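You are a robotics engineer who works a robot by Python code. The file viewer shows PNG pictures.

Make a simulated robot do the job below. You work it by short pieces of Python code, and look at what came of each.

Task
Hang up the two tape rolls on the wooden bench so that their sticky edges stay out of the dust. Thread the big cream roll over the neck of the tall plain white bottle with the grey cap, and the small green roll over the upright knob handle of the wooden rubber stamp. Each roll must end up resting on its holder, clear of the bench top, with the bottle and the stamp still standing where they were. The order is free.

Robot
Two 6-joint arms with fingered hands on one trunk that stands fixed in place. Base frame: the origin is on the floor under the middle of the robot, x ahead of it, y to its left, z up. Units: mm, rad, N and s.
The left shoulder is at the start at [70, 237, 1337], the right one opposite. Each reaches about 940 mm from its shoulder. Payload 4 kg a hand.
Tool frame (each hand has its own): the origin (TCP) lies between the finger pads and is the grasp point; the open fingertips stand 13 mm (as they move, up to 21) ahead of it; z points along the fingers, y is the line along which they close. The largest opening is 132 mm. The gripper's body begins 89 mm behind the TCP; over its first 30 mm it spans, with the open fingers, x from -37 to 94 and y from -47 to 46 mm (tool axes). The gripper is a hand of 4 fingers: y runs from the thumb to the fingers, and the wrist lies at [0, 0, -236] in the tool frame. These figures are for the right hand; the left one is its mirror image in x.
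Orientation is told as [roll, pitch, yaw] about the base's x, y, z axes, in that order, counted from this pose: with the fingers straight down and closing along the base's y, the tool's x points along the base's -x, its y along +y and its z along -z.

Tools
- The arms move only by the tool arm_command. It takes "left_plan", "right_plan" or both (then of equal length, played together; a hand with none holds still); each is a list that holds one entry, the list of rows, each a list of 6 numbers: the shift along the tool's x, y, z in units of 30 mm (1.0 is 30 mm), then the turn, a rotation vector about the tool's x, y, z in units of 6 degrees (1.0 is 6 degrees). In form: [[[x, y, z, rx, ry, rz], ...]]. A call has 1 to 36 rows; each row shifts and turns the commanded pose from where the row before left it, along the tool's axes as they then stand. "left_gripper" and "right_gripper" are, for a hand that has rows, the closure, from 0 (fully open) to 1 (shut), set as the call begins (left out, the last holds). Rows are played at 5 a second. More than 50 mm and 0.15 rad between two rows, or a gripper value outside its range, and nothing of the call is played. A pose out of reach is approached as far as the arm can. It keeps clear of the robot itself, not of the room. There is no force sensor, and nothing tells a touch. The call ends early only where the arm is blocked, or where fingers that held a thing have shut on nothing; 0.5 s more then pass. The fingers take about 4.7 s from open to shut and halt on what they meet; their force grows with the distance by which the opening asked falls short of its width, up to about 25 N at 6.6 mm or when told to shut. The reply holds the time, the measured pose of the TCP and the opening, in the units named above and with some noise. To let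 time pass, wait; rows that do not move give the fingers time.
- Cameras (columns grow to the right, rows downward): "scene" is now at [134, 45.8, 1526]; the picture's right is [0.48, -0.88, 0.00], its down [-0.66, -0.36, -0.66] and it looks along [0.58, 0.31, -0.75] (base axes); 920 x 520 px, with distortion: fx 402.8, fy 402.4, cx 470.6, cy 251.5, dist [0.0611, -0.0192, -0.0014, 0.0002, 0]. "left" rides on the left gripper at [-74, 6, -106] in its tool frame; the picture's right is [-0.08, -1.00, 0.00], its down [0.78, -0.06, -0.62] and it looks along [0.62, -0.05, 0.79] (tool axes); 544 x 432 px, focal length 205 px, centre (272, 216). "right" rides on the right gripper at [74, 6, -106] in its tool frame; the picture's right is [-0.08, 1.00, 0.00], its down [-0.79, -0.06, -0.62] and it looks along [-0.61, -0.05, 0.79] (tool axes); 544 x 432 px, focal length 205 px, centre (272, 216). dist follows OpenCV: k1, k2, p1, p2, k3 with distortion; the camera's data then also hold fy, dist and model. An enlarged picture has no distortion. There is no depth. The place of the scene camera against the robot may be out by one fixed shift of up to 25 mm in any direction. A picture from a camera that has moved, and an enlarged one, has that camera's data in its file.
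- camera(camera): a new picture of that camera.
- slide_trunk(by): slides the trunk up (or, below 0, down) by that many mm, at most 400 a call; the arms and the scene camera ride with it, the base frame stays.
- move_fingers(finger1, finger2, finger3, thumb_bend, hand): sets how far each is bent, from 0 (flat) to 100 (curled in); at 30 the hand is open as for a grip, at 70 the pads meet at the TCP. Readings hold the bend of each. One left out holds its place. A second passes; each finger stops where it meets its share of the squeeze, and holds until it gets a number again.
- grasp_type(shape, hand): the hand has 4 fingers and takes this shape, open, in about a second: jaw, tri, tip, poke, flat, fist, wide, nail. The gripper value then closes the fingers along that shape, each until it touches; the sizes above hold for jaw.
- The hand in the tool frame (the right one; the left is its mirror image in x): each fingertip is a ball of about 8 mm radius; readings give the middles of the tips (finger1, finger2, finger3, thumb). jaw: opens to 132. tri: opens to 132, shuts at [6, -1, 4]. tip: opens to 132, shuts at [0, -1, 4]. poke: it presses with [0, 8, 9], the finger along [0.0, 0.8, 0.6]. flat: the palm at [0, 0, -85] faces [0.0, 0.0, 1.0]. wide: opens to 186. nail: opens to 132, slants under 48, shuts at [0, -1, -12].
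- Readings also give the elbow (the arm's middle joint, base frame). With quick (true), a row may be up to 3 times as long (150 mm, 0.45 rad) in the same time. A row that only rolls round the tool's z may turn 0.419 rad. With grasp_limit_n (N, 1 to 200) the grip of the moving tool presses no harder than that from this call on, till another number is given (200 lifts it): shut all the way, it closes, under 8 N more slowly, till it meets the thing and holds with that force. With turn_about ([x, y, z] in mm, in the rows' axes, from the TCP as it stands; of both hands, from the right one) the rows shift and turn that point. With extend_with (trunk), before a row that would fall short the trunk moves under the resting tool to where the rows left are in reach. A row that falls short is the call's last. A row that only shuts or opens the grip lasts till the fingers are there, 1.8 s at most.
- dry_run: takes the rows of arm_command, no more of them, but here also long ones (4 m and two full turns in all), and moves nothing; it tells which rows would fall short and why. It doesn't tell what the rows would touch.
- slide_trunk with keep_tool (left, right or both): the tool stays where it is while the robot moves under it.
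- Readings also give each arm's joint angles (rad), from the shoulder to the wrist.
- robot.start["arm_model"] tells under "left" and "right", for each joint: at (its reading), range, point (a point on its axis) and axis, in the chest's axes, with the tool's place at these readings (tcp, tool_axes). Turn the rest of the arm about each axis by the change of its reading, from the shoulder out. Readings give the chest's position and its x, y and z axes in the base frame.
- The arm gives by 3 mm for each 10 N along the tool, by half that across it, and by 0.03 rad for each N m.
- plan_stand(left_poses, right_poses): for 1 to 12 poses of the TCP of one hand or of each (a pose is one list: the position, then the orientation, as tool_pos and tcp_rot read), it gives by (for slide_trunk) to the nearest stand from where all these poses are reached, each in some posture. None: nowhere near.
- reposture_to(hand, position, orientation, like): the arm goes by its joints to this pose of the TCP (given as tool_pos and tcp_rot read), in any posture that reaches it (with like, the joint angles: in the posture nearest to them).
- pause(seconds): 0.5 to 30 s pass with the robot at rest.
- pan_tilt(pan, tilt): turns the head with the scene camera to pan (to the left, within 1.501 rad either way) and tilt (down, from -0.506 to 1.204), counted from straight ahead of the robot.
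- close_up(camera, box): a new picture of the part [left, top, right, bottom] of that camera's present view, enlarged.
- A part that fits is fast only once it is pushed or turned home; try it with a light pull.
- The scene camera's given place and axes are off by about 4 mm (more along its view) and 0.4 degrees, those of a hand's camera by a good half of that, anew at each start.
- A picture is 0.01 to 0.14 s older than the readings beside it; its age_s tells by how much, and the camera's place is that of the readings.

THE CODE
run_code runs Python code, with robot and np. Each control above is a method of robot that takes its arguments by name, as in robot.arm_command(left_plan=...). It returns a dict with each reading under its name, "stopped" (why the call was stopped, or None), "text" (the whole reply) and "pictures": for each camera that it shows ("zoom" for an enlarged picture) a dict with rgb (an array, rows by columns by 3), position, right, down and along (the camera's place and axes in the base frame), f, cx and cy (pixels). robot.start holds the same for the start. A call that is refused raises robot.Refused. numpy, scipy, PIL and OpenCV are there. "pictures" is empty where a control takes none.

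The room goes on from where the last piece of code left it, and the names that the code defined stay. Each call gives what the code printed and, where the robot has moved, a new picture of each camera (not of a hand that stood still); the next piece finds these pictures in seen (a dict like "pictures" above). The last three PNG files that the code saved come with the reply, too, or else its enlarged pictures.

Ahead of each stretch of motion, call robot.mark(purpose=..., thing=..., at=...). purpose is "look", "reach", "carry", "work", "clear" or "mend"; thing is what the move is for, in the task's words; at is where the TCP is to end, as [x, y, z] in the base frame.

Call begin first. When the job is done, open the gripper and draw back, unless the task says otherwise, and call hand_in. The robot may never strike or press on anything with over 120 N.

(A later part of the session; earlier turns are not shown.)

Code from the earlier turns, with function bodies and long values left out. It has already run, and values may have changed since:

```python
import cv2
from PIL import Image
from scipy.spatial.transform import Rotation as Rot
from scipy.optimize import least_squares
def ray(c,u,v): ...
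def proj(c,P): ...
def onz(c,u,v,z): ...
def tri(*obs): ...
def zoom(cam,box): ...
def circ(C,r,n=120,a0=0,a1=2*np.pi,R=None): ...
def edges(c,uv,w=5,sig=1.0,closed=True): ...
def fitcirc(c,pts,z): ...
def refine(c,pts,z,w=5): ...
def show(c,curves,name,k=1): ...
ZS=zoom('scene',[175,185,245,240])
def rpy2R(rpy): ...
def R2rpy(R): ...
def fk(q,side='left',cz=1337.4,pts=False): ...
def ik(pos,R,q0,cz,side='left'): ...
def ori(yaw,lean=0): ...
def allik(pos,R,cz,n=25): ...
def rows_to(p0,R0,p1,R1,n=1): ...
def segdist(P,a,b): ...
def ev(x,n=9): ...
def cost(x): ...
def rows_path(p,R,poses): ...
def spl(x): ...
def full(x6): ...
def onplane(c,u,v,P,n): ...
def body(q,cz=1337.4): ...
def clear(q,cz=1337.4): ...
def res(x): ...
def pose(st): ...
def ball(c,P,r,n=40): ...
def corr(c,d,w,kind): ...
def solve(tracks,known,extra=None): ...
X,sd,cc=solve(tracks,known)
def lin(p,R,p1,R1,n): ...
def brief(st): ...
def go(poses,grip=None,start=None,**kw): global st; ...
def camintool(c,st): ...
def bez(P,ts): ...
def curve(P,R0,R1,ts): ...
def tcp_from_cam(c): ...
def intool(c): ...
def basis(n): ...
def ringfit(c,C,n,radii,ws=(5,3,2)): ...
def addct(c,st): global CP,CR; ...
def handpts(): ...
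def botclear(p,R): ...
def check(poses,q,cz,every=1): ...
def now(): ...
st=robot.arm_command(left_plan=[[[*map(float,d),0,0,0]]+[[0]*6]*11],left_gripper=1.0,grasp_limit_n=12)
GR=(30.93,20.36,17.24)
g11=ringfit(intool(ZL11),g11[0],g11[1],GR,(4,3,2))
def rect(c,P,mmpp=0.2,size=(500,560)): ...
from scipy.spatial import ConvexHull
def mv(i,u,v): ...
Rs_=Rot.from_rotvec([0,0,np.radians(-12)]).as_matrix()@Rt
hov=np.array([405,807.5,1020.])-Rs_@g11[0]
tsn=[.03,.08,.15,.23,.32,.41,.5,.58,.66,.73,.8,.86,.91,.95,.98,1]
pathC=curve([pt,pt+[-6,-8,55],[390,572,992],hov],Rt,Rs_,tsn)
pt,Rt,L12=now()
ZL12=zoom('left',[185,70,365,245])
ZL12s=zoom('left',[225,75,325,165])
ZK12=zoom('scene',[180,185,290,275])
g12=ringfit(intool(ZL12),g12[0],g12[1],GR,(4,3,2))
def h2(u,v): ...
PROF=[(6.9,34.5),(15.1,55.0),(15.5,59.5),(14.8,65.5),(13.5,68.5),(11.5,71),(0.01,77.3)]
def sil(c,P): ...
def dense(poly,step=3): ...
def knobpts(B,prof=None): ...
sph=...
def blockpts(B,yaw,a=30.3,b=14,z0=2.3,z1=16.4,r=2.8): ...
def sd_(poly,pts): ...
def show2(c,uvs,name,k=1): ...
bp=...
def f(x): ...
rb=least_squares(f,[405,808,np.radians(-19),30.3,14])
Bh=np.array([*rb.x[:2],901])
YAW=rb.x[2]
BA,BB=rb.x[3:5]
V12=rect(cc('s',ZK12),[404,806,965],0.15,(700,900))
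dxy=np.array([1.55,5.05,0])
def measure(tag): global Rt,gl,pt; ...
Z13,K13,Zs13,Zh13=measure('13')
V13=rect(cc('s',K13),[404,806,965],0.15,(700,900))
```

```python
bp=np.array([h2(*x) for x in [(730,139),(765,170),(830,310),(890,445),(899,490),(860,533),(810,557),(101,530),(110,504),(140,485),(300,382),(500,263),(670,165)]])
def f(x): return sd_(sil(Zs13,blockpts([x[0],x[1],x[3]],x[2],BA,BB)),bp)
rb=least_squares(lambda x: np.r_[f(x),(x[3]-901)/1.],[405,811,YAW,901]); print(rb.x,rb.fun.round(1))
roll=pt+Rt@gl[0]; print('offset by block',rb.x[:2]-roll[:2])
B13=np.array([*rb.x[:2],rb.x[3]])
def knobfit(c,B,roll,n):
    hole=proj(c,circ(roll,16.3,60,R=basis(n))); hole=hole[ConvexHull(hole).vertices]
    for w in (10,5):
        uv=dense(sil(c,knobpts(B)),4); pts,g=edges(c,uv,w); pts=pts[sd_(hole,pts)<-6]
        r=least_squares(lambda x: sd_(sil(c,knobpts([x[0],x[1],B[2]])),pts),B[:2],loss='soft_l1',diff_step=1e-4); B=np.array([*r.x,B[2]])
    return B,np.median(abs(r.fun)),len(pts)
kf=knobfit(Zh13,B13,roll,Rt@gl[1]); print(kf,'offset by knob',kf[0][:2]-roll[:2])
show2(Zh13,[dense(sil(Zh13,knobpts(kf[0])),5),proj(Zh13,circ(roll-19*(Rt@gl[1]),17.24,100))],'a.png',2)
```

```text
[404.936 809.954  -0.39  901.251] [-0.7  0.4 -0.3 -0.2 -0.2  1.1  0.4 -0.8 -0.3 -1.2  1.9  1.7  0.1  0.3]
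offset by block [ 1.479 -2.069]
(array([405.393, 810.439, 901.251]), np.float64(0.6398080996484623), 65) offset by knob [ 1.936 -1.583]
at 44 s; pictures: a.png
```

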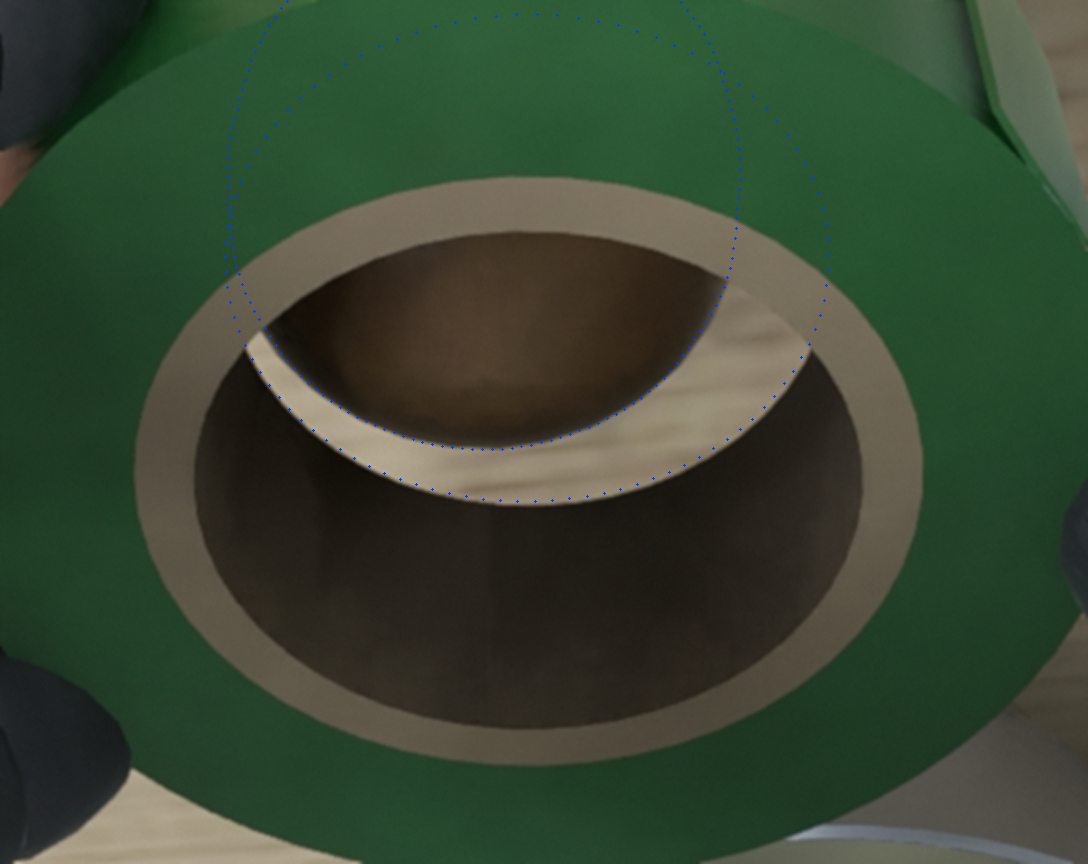

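```python
dxy=np.array([1.7,-1.8,0])
go([(pt+dxy*k+[0,0,-dz],Rt) for k,dz in [(.7,1),(1,2.5),(1,4)]],start=(pt,Rt))
def look():
    global B13,offs
    Z,K,Zs,Zh=measure('')
    roll=pt+Rt@gl[0]; kf=knobfit(Zh,B13,roll,Rt@gl[1]); kf=knobfit(Zh,kf[0],roll,Rt@gl[1]); offs=kf[0][:2]-roll[:2]; print(kf,'offset by knob',offs)
    show2(Z,[dense(sil(Z,blockpts(kf[0],YAW,BA,BB)),5),dense(sil(Z,knobpts(kf[0])),5)],'a.png',2)
    Image.fromarray(rect(cc('s',K),[404,806,965],0.15,(700,900))['rgb']).save('b.png')
    return Z,K,Zs,Zh
M14=look()
```

```text
{'t': 45.9, 'stopped': None, 'left_tool_pos': [408.9, 808.4, 986.5], 'left_tcp_rot': [0.001, 0.119, -2.571], 'left_finger_gap': 49.6, 'left_bend': [60.0, 55.0, 60.0, 51.0], 'left_fingertips': [[-22.6, 23.1, 6.0], [-0.9, 32.9, 4.8], [23.5, 25.1, 5.2], [0.8, -39.9, 2.7]], 'left_joint angles': [0.312, 1.059, 0.0, 0.709, 1.016, -1.3, -1.738], 'chest position': [0.4, 0.5, 1446.9], 'trunk travel left (down, up)': [-930.0, 10.0]}
[408.281 808.081 985.965] [-0.001  0.118 -2.57 ] (array([ 0.362, -2.497, -1.173]), array([ 0.11 ,  0.005, -0.994]), np.float64(0.05459375877848771)) roll [407.116 810.3   987.174] [-0.003 -0.009  1.   ]
(array([404.905, 810.07 , 901.251]), np.float64(0.4896549649316455), 66) offset by knob [-2.212 -0.23 ]
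at 46 s; pictures: scene, left, a.png, b.png
```

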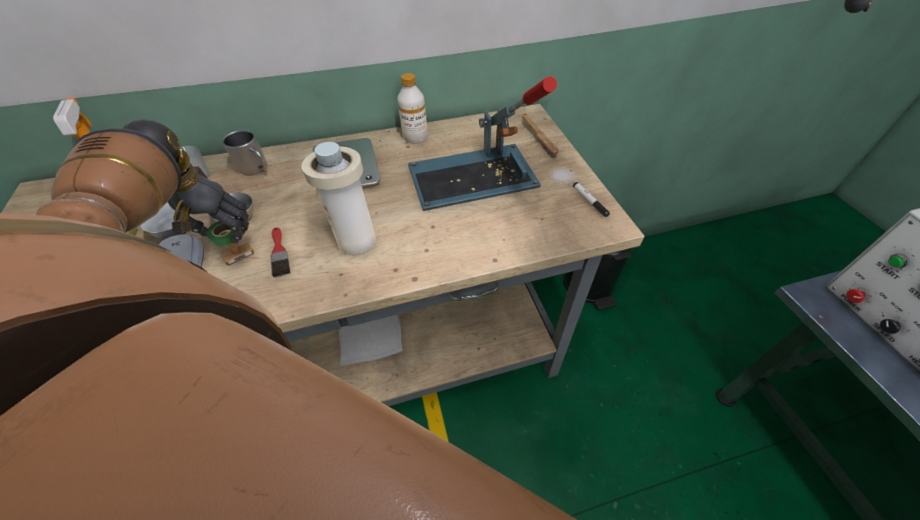

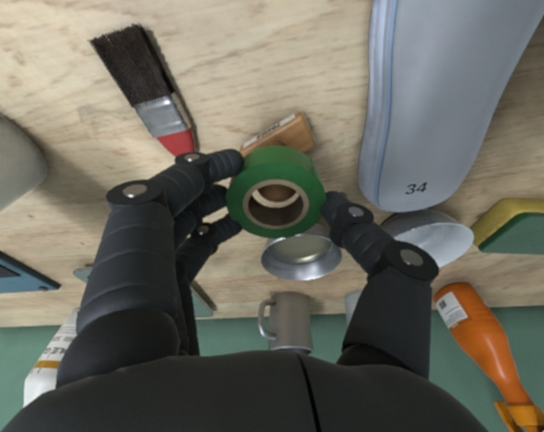

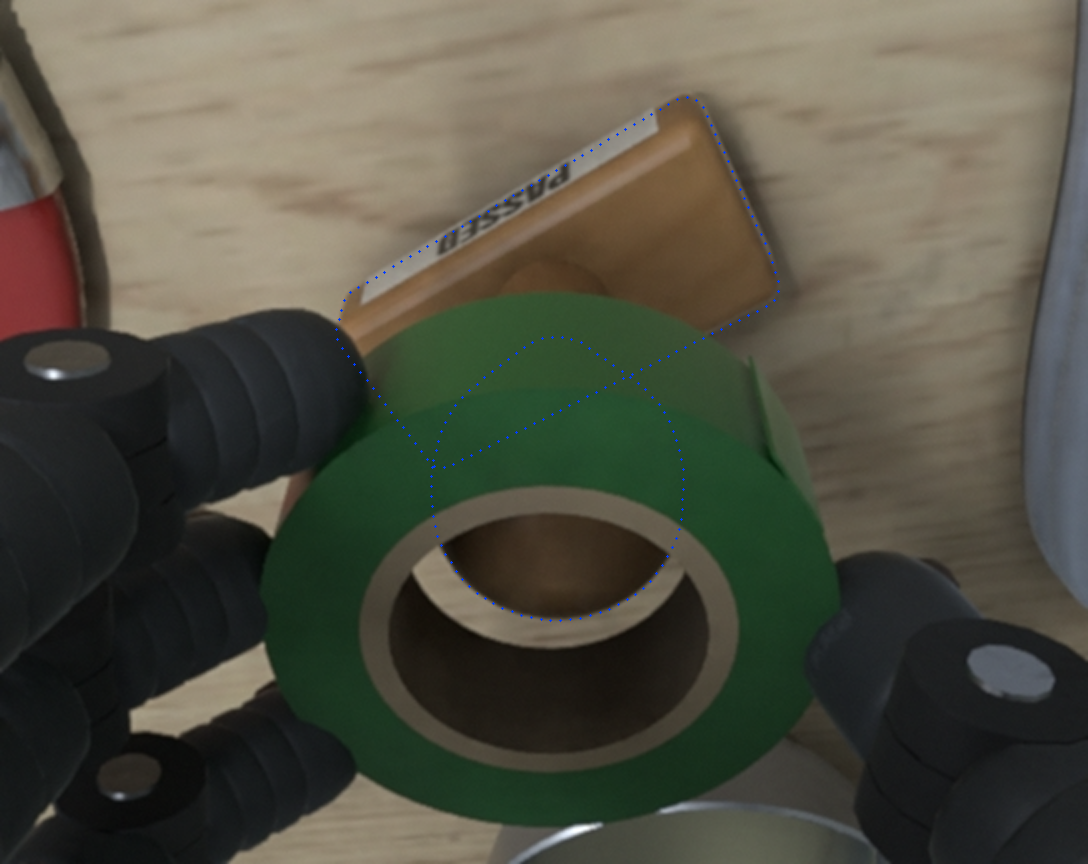

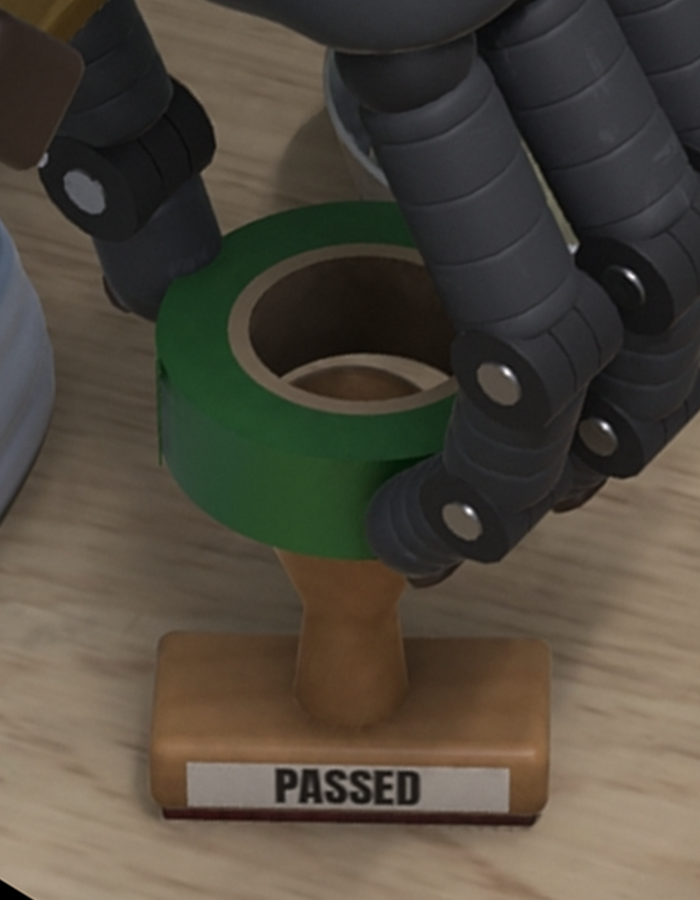

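```python
dxy=np.array([-1.8,0.0,0])
go([(pt+dxy*k+[0,0,-dz],Rt) for k,dz in [(.8,.7),(1,2),(1,4),(1,6),(1,8),(1,10),(1,12)]],start=(pt,Rt))
M15=look()
```

```text
{'t': 47.8, 'stopped': None, 'left_tool_pos': [407.2, 808.7, 974.2], 'left_tcp_rot': [0.001, 0.119, -2.571], 'left_finger_gap': 49.6, 'left_bend': [60.0, 55.0, 60.0, 51.0], 'left_fingertips': [[-22.6, 23.1, 6.0], [-0.9, 32.9, 4.8], [23.5, 25.1, 5.2], [0.8, -39.9, 2.7]], 'left_joint angles': [0.323, 1.042, 0.0, 0.679, 1.004, -1.281, -1.754], 'chest position': [1.0, 0.4, 1448.2], 'trunk travel left (down, up)': [-930.0, 10.0]}
[406.998 806.81  976.287] [-0.     0.117 -2.569] (array([ 0.344, -2.402, -1.261]), array([ 0.11 ,  0.006, -0.994]), np.float64(0.05453701149447987)) roll [405.859 808.934 977.58 ] [-0.003 -0.009  1.   ]
(array([406.937, 810.53 , 901.251]), np.float64(1.7996064898885606), 96) offset by knob [1.078 1.596]
at 48 s; pictures: scene, left, a.png, b.png
```

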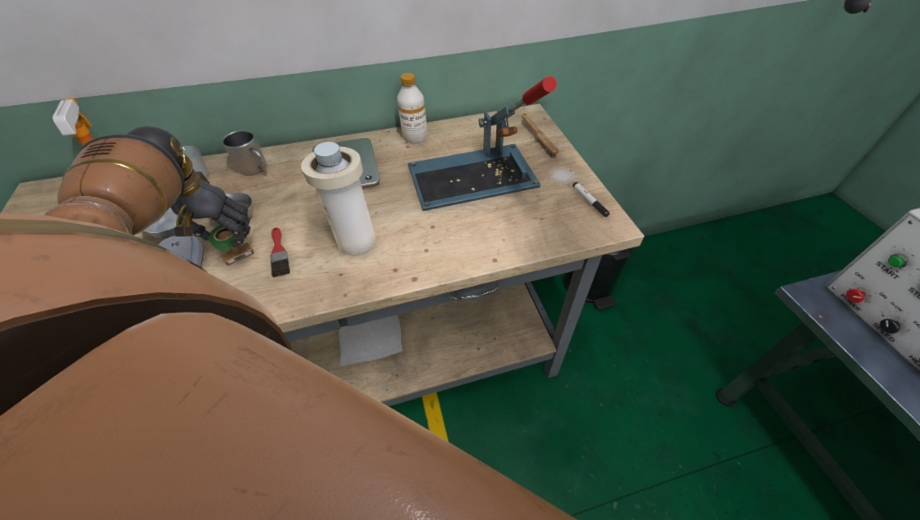

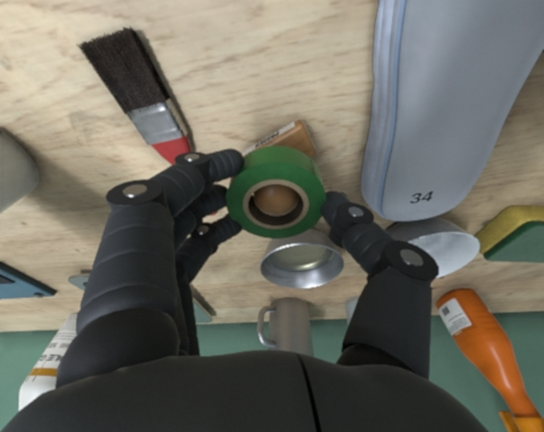

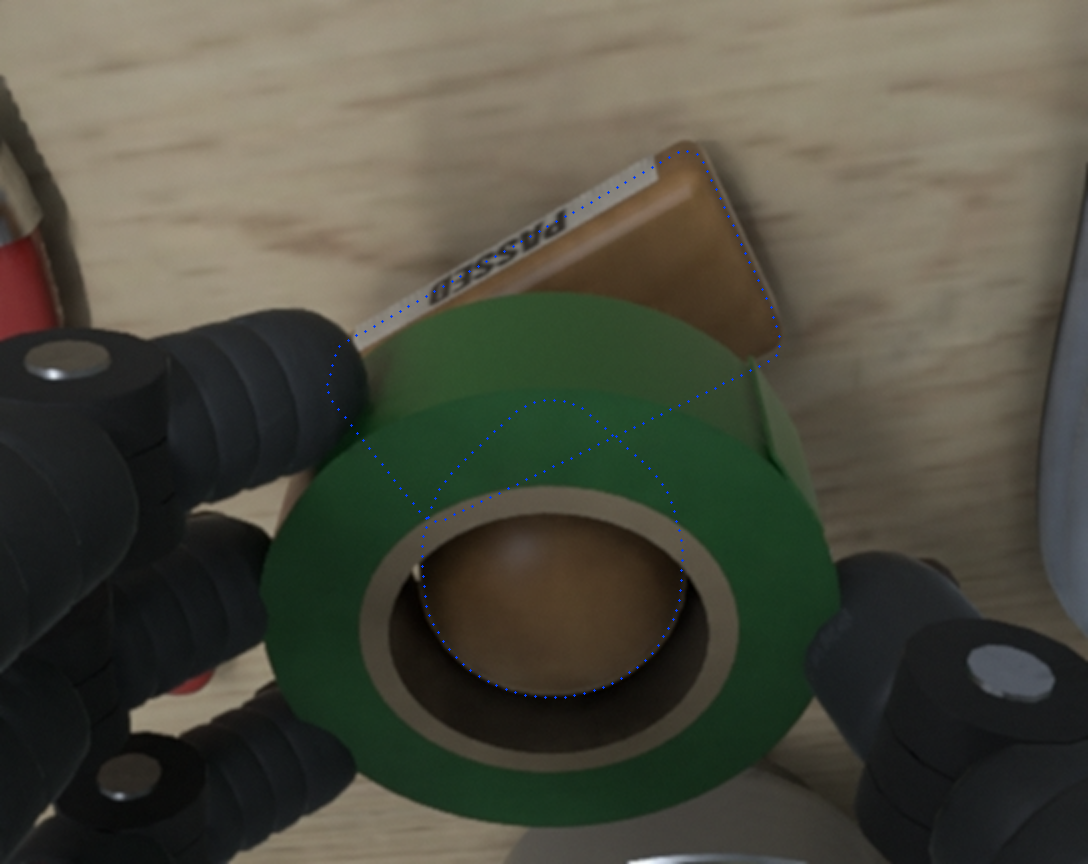

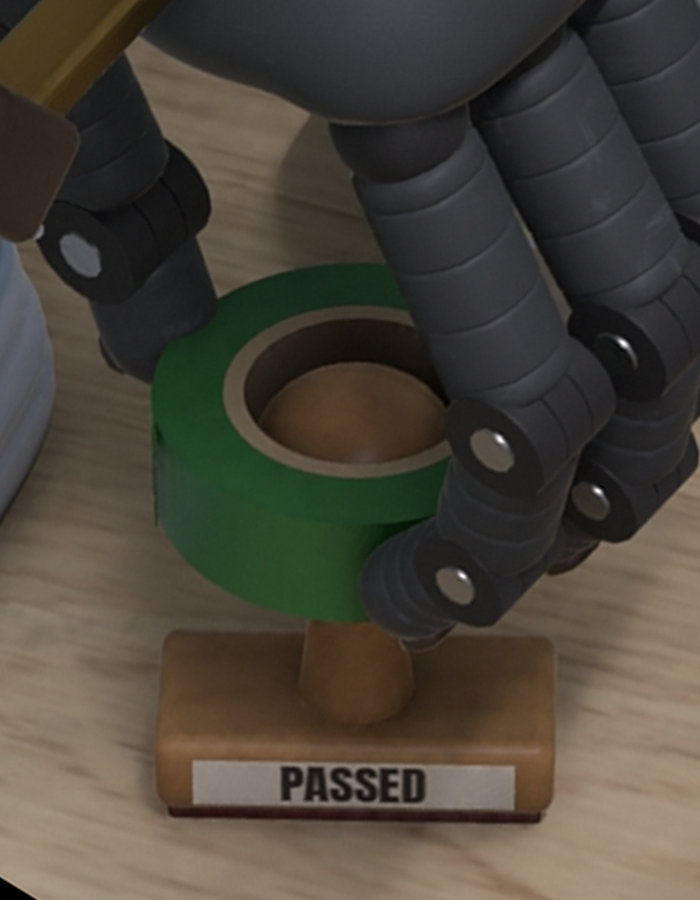

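```python
dxy=np.array([0.0,0.5,0])
go([(pt+dxy*k+[0,0,-dz],Rt) for k,dz in [(.5,2),(1,4.5),(1,7.5),(1,10.5),(1,13.5),(1,16.5),(1,19.5),(1,23),(1,26.5),(1,30),(1,33),(1,35.5),(1,37),(1,38)]],start=(pt,Rt))
pt,Rt,L16=now(); print(pt)
Z16=zoom('left',[185,110,365,310]); K16=zoom('scene',[185,205,285,280])
g16=ringfit(intool(Z16),gl[0],gl[1],GR[:1],(3,2)); print(g16,pt+Rt@g16[0])
show(Z16,[],'a.png',2)
Image.fromarray(rect(cc('s',K16),[404,806,965],0.15,(700,1000))['rgb']).save('b.png')
```

```text
{'t': 51.0, 'stopped': None, 'left_tool_pos': [407.6, 809.5, 936.9], 'left_tcp_rot': [0.001, 0.119, -2.571], 'left_finger_gap': 49.6, 'left_bend': [60.0, 55.0, 60.0, 51.0], 'left_fingertips': [[-22.6, 23.1, 6.0], [-0.9, 32.9, 4.8], [23.5, 25.1, 5.2], [0.8, -39.9, 2.7]], 'left_joint angles': [0.468, 0.962, 0.0, 0.459, 0.897, -1.197, -1.876], 'chest position': [1.5, 0.3, 1448.2], 'trunk travel left (down, up)': [-930.0, 10.0]}
[406.23  808.097 935.259]
(array([ 0.292, -2.42 , -1.053]), array([ 0.113,  0.005, -0.994]), np.float64(0.0969128731416724)) [405.058 810.223 936.336]
at 51 s; pictures: scene, left, a.png, b.png
```

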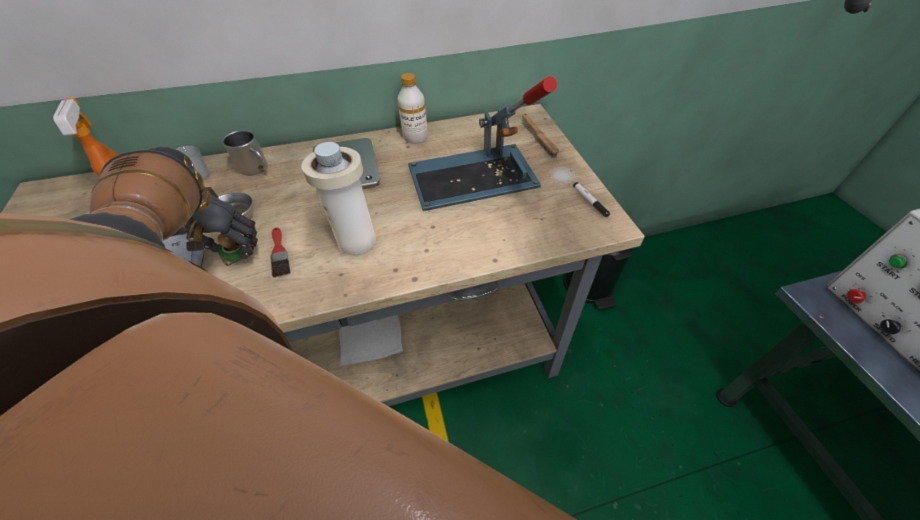

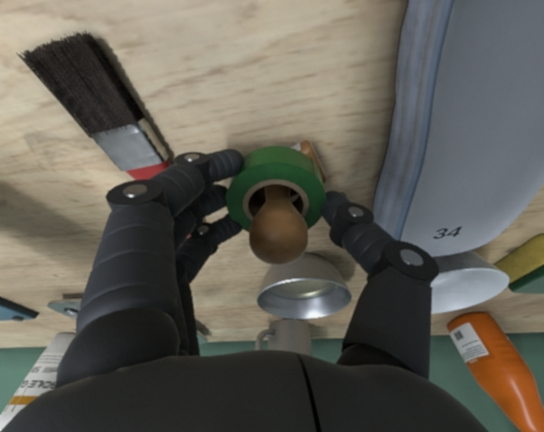

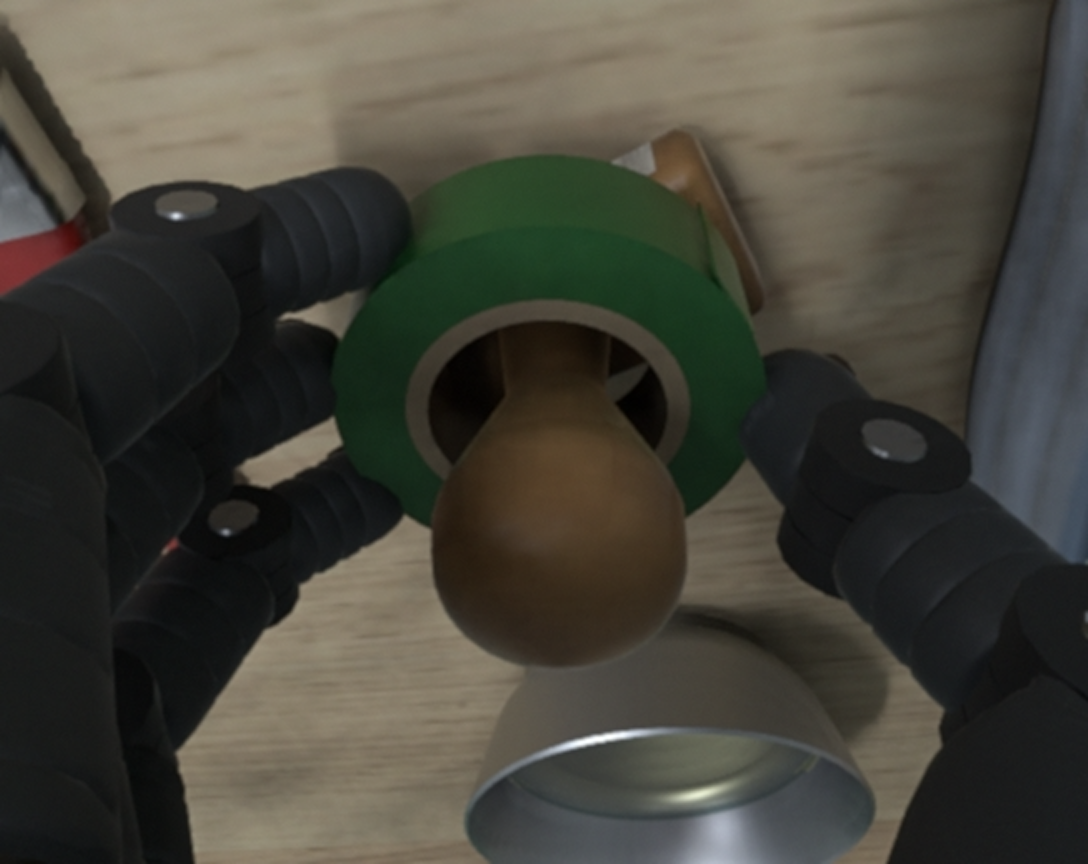

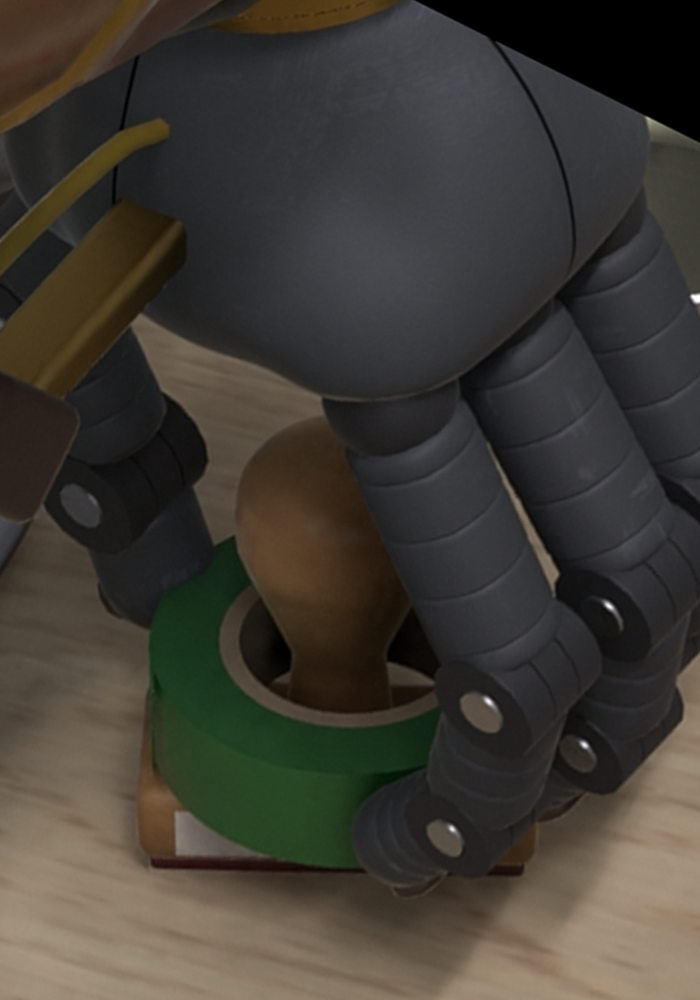

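```python
endp=np.array([400,795,1090.])
robot.mark(purpose='clear',thing='small green tape roll',at=endp.tolist())
st=robot.arm_command(left_plan=[[[0]*6]],left_gripper=0.35); brief(st)
if st['left_finger_gap']>78:
    go([(pt+[0,0,dz],Rt) for dz in (5,16,32,50)]+[(pt+[-1,-2,72],Rt)],start=(pt,Rt))
    p,R=pose(st); go(lin(p,R,endp,R,5),grip=0.0)
F1=zoom('scene',[195,215,285,280]); F2=zoom('scene',[265,130,425,265]); F3=zoom('left',[215,50,335,160])
```

```text
{'t': 52.5, 'stopped': None, 'left_tool_pos': [407.5, 808.5, 935.9], 'left_tcp_rot': [0.001, 0.119, -2.571], 'left_finger_gap': 84.0, 'left_bend': [44.0, 44.0, 44.0, 45.0], 'left_fingertips': [[-22.6, 50.7, 5.4], [0.0, 50.2, 5.3], [22.6, 51.3, 4.7], [0.3, -53.0, 4.6]], 'left_joint angles': [0.478, 0.96, 0.0, 0.449, 0.892, -1.196, -1.881], 'chest position': [0.6, 0.3, 1448.3], 'trunk travel left (down, up)': [-930.0, 10.0]}
{'t': 54.1, 'stopped': None, 'left_tool_pos': [406.2, 808.0, 1007.3], 'left_tcp_rot': [0.0, 0.116, -2.57], 'left_finger_gap': 84.0, 'left_bend': [44.0, 44.0, 44.0, 45.0], 'left_fingertips': [[-22.6, 50.7, 5.4], [0.0, 50.2, 5.3], [22.6, 51.3, 4.7], [0.3, -53.0, 4.6]], 'left_joint angles': [0.241, 1.114, 0.0, 0.798, 1.087, -1.325, -1.684], 'chest position': [0.7, 0.3, 1448.2], 'trunk travel left (down, up)': [-930.0, 10.0]}
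{'t': 56.3, 'stopped': None, 'left_tool_pos': [399.3, 794.6, 1090.0], 'left_tcp_rot': [0.0, 0.117, -2.57], 'left_finger_gap': 131.0, 'left_bend': [30.0, 30.0, 29.0, 31.0], 'left_fingertips': [[-22.9, 73.6, 4.6], [-0.3, 73.9, 5.5], [22.7, 74.5, 5.5], [-0.5, -75.0, 3.1]], 'left_joint angles': [-0.084, 1.395, 0.0, 1.065, 1.449, -1.293, -1.503], 'chest position': [0.5, 0.3, 1448.2], 'trunk travel left (down, up)': [-930.0, 10.0]}
at 56 s; pictures: scene, left, 164_zoom.png, 165_zoom.png, 166_zoom.png
```

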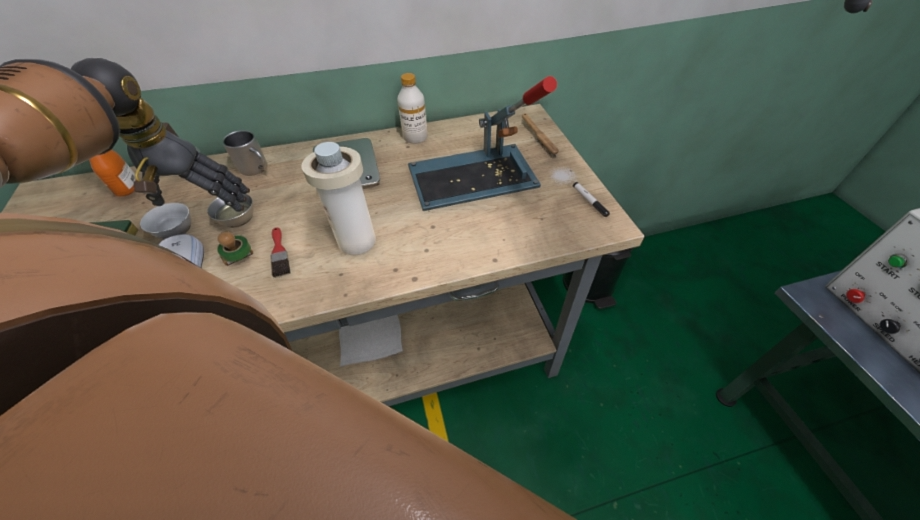

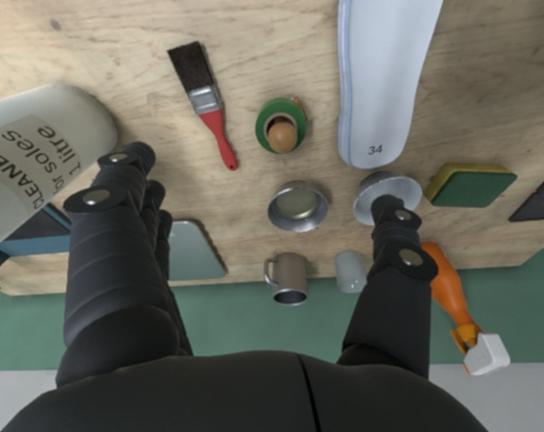

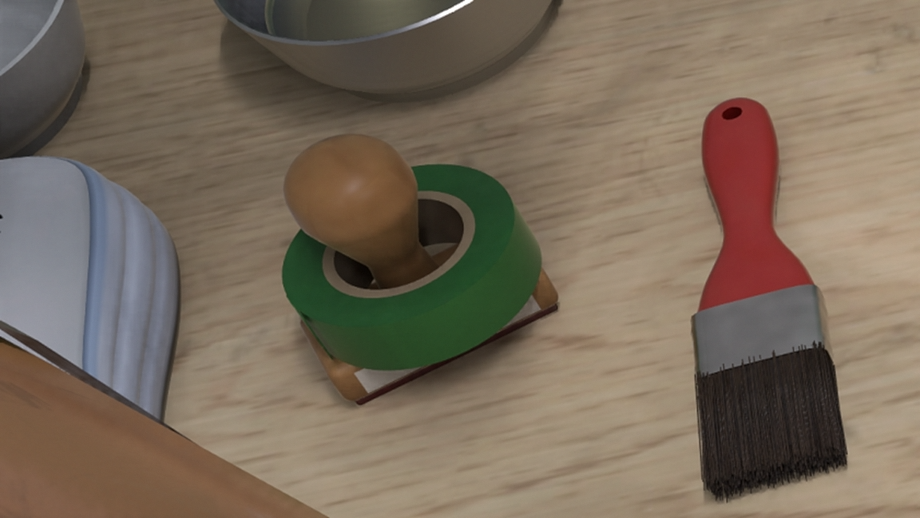

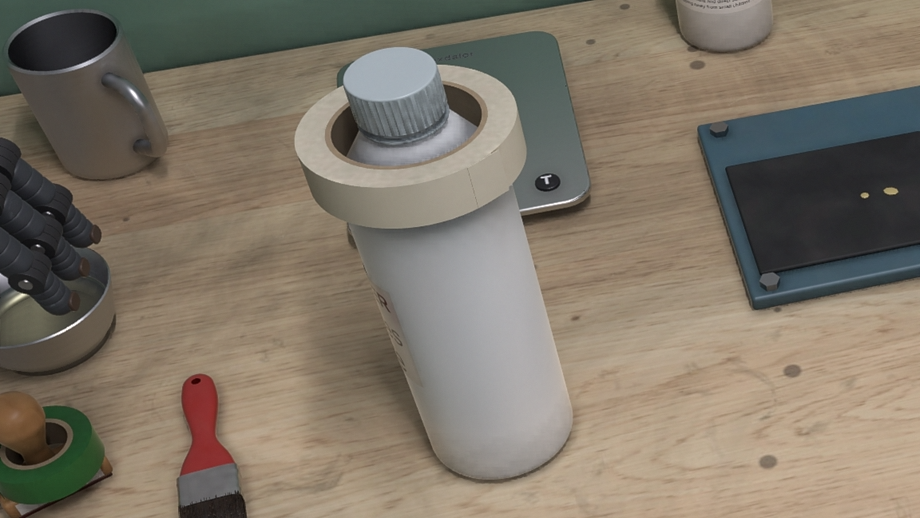

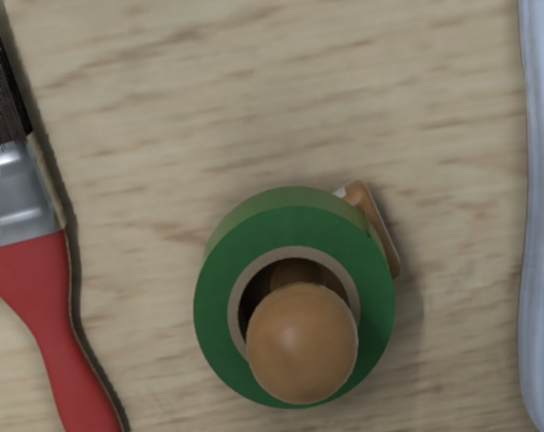

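```python
c=cc('s',F2); print('cap now',refine(c,proj(c,circ([568,600,1164],23,16)),1164,4)[:3],'was (568, 600)')
c=cc('s',F1); print('stamp corners now',[onz(c,*p,900).round(1) for p in [(361,404),(557,310)]])
c=cc('s',ZS); print('at start',[onz(c,*p,900).round(1) for p in [(393,441),(658,323)]])
pt,Rt,_=now(); print('green roll',ringfit(F3,[405,810,936.5],[0,0,1],GR[:1],(8,4,2)))
```

```text
cap now (array([ 568.639,  600.641, 1164.   ]), np.float64(22.825739391308133), np.float64(0.18483858988492585)) was (568, 600)
stamp corners now [array([372.5, 807. , 900. ]), array([424.4, 785.6, 900. ])]
at start [array([372.9, 805.8, 900. ]), array([426.2, 784.6, 900. ])]
green roll (array([407.171, 810.292, 936.378]), array([-0.008,  0.006,  1.   ]), np.float64(0.04811938180420228))
at 56 s; pictures: none, as the robot has not moved
```

Request:
hand_in()

```text
Handed in.
```

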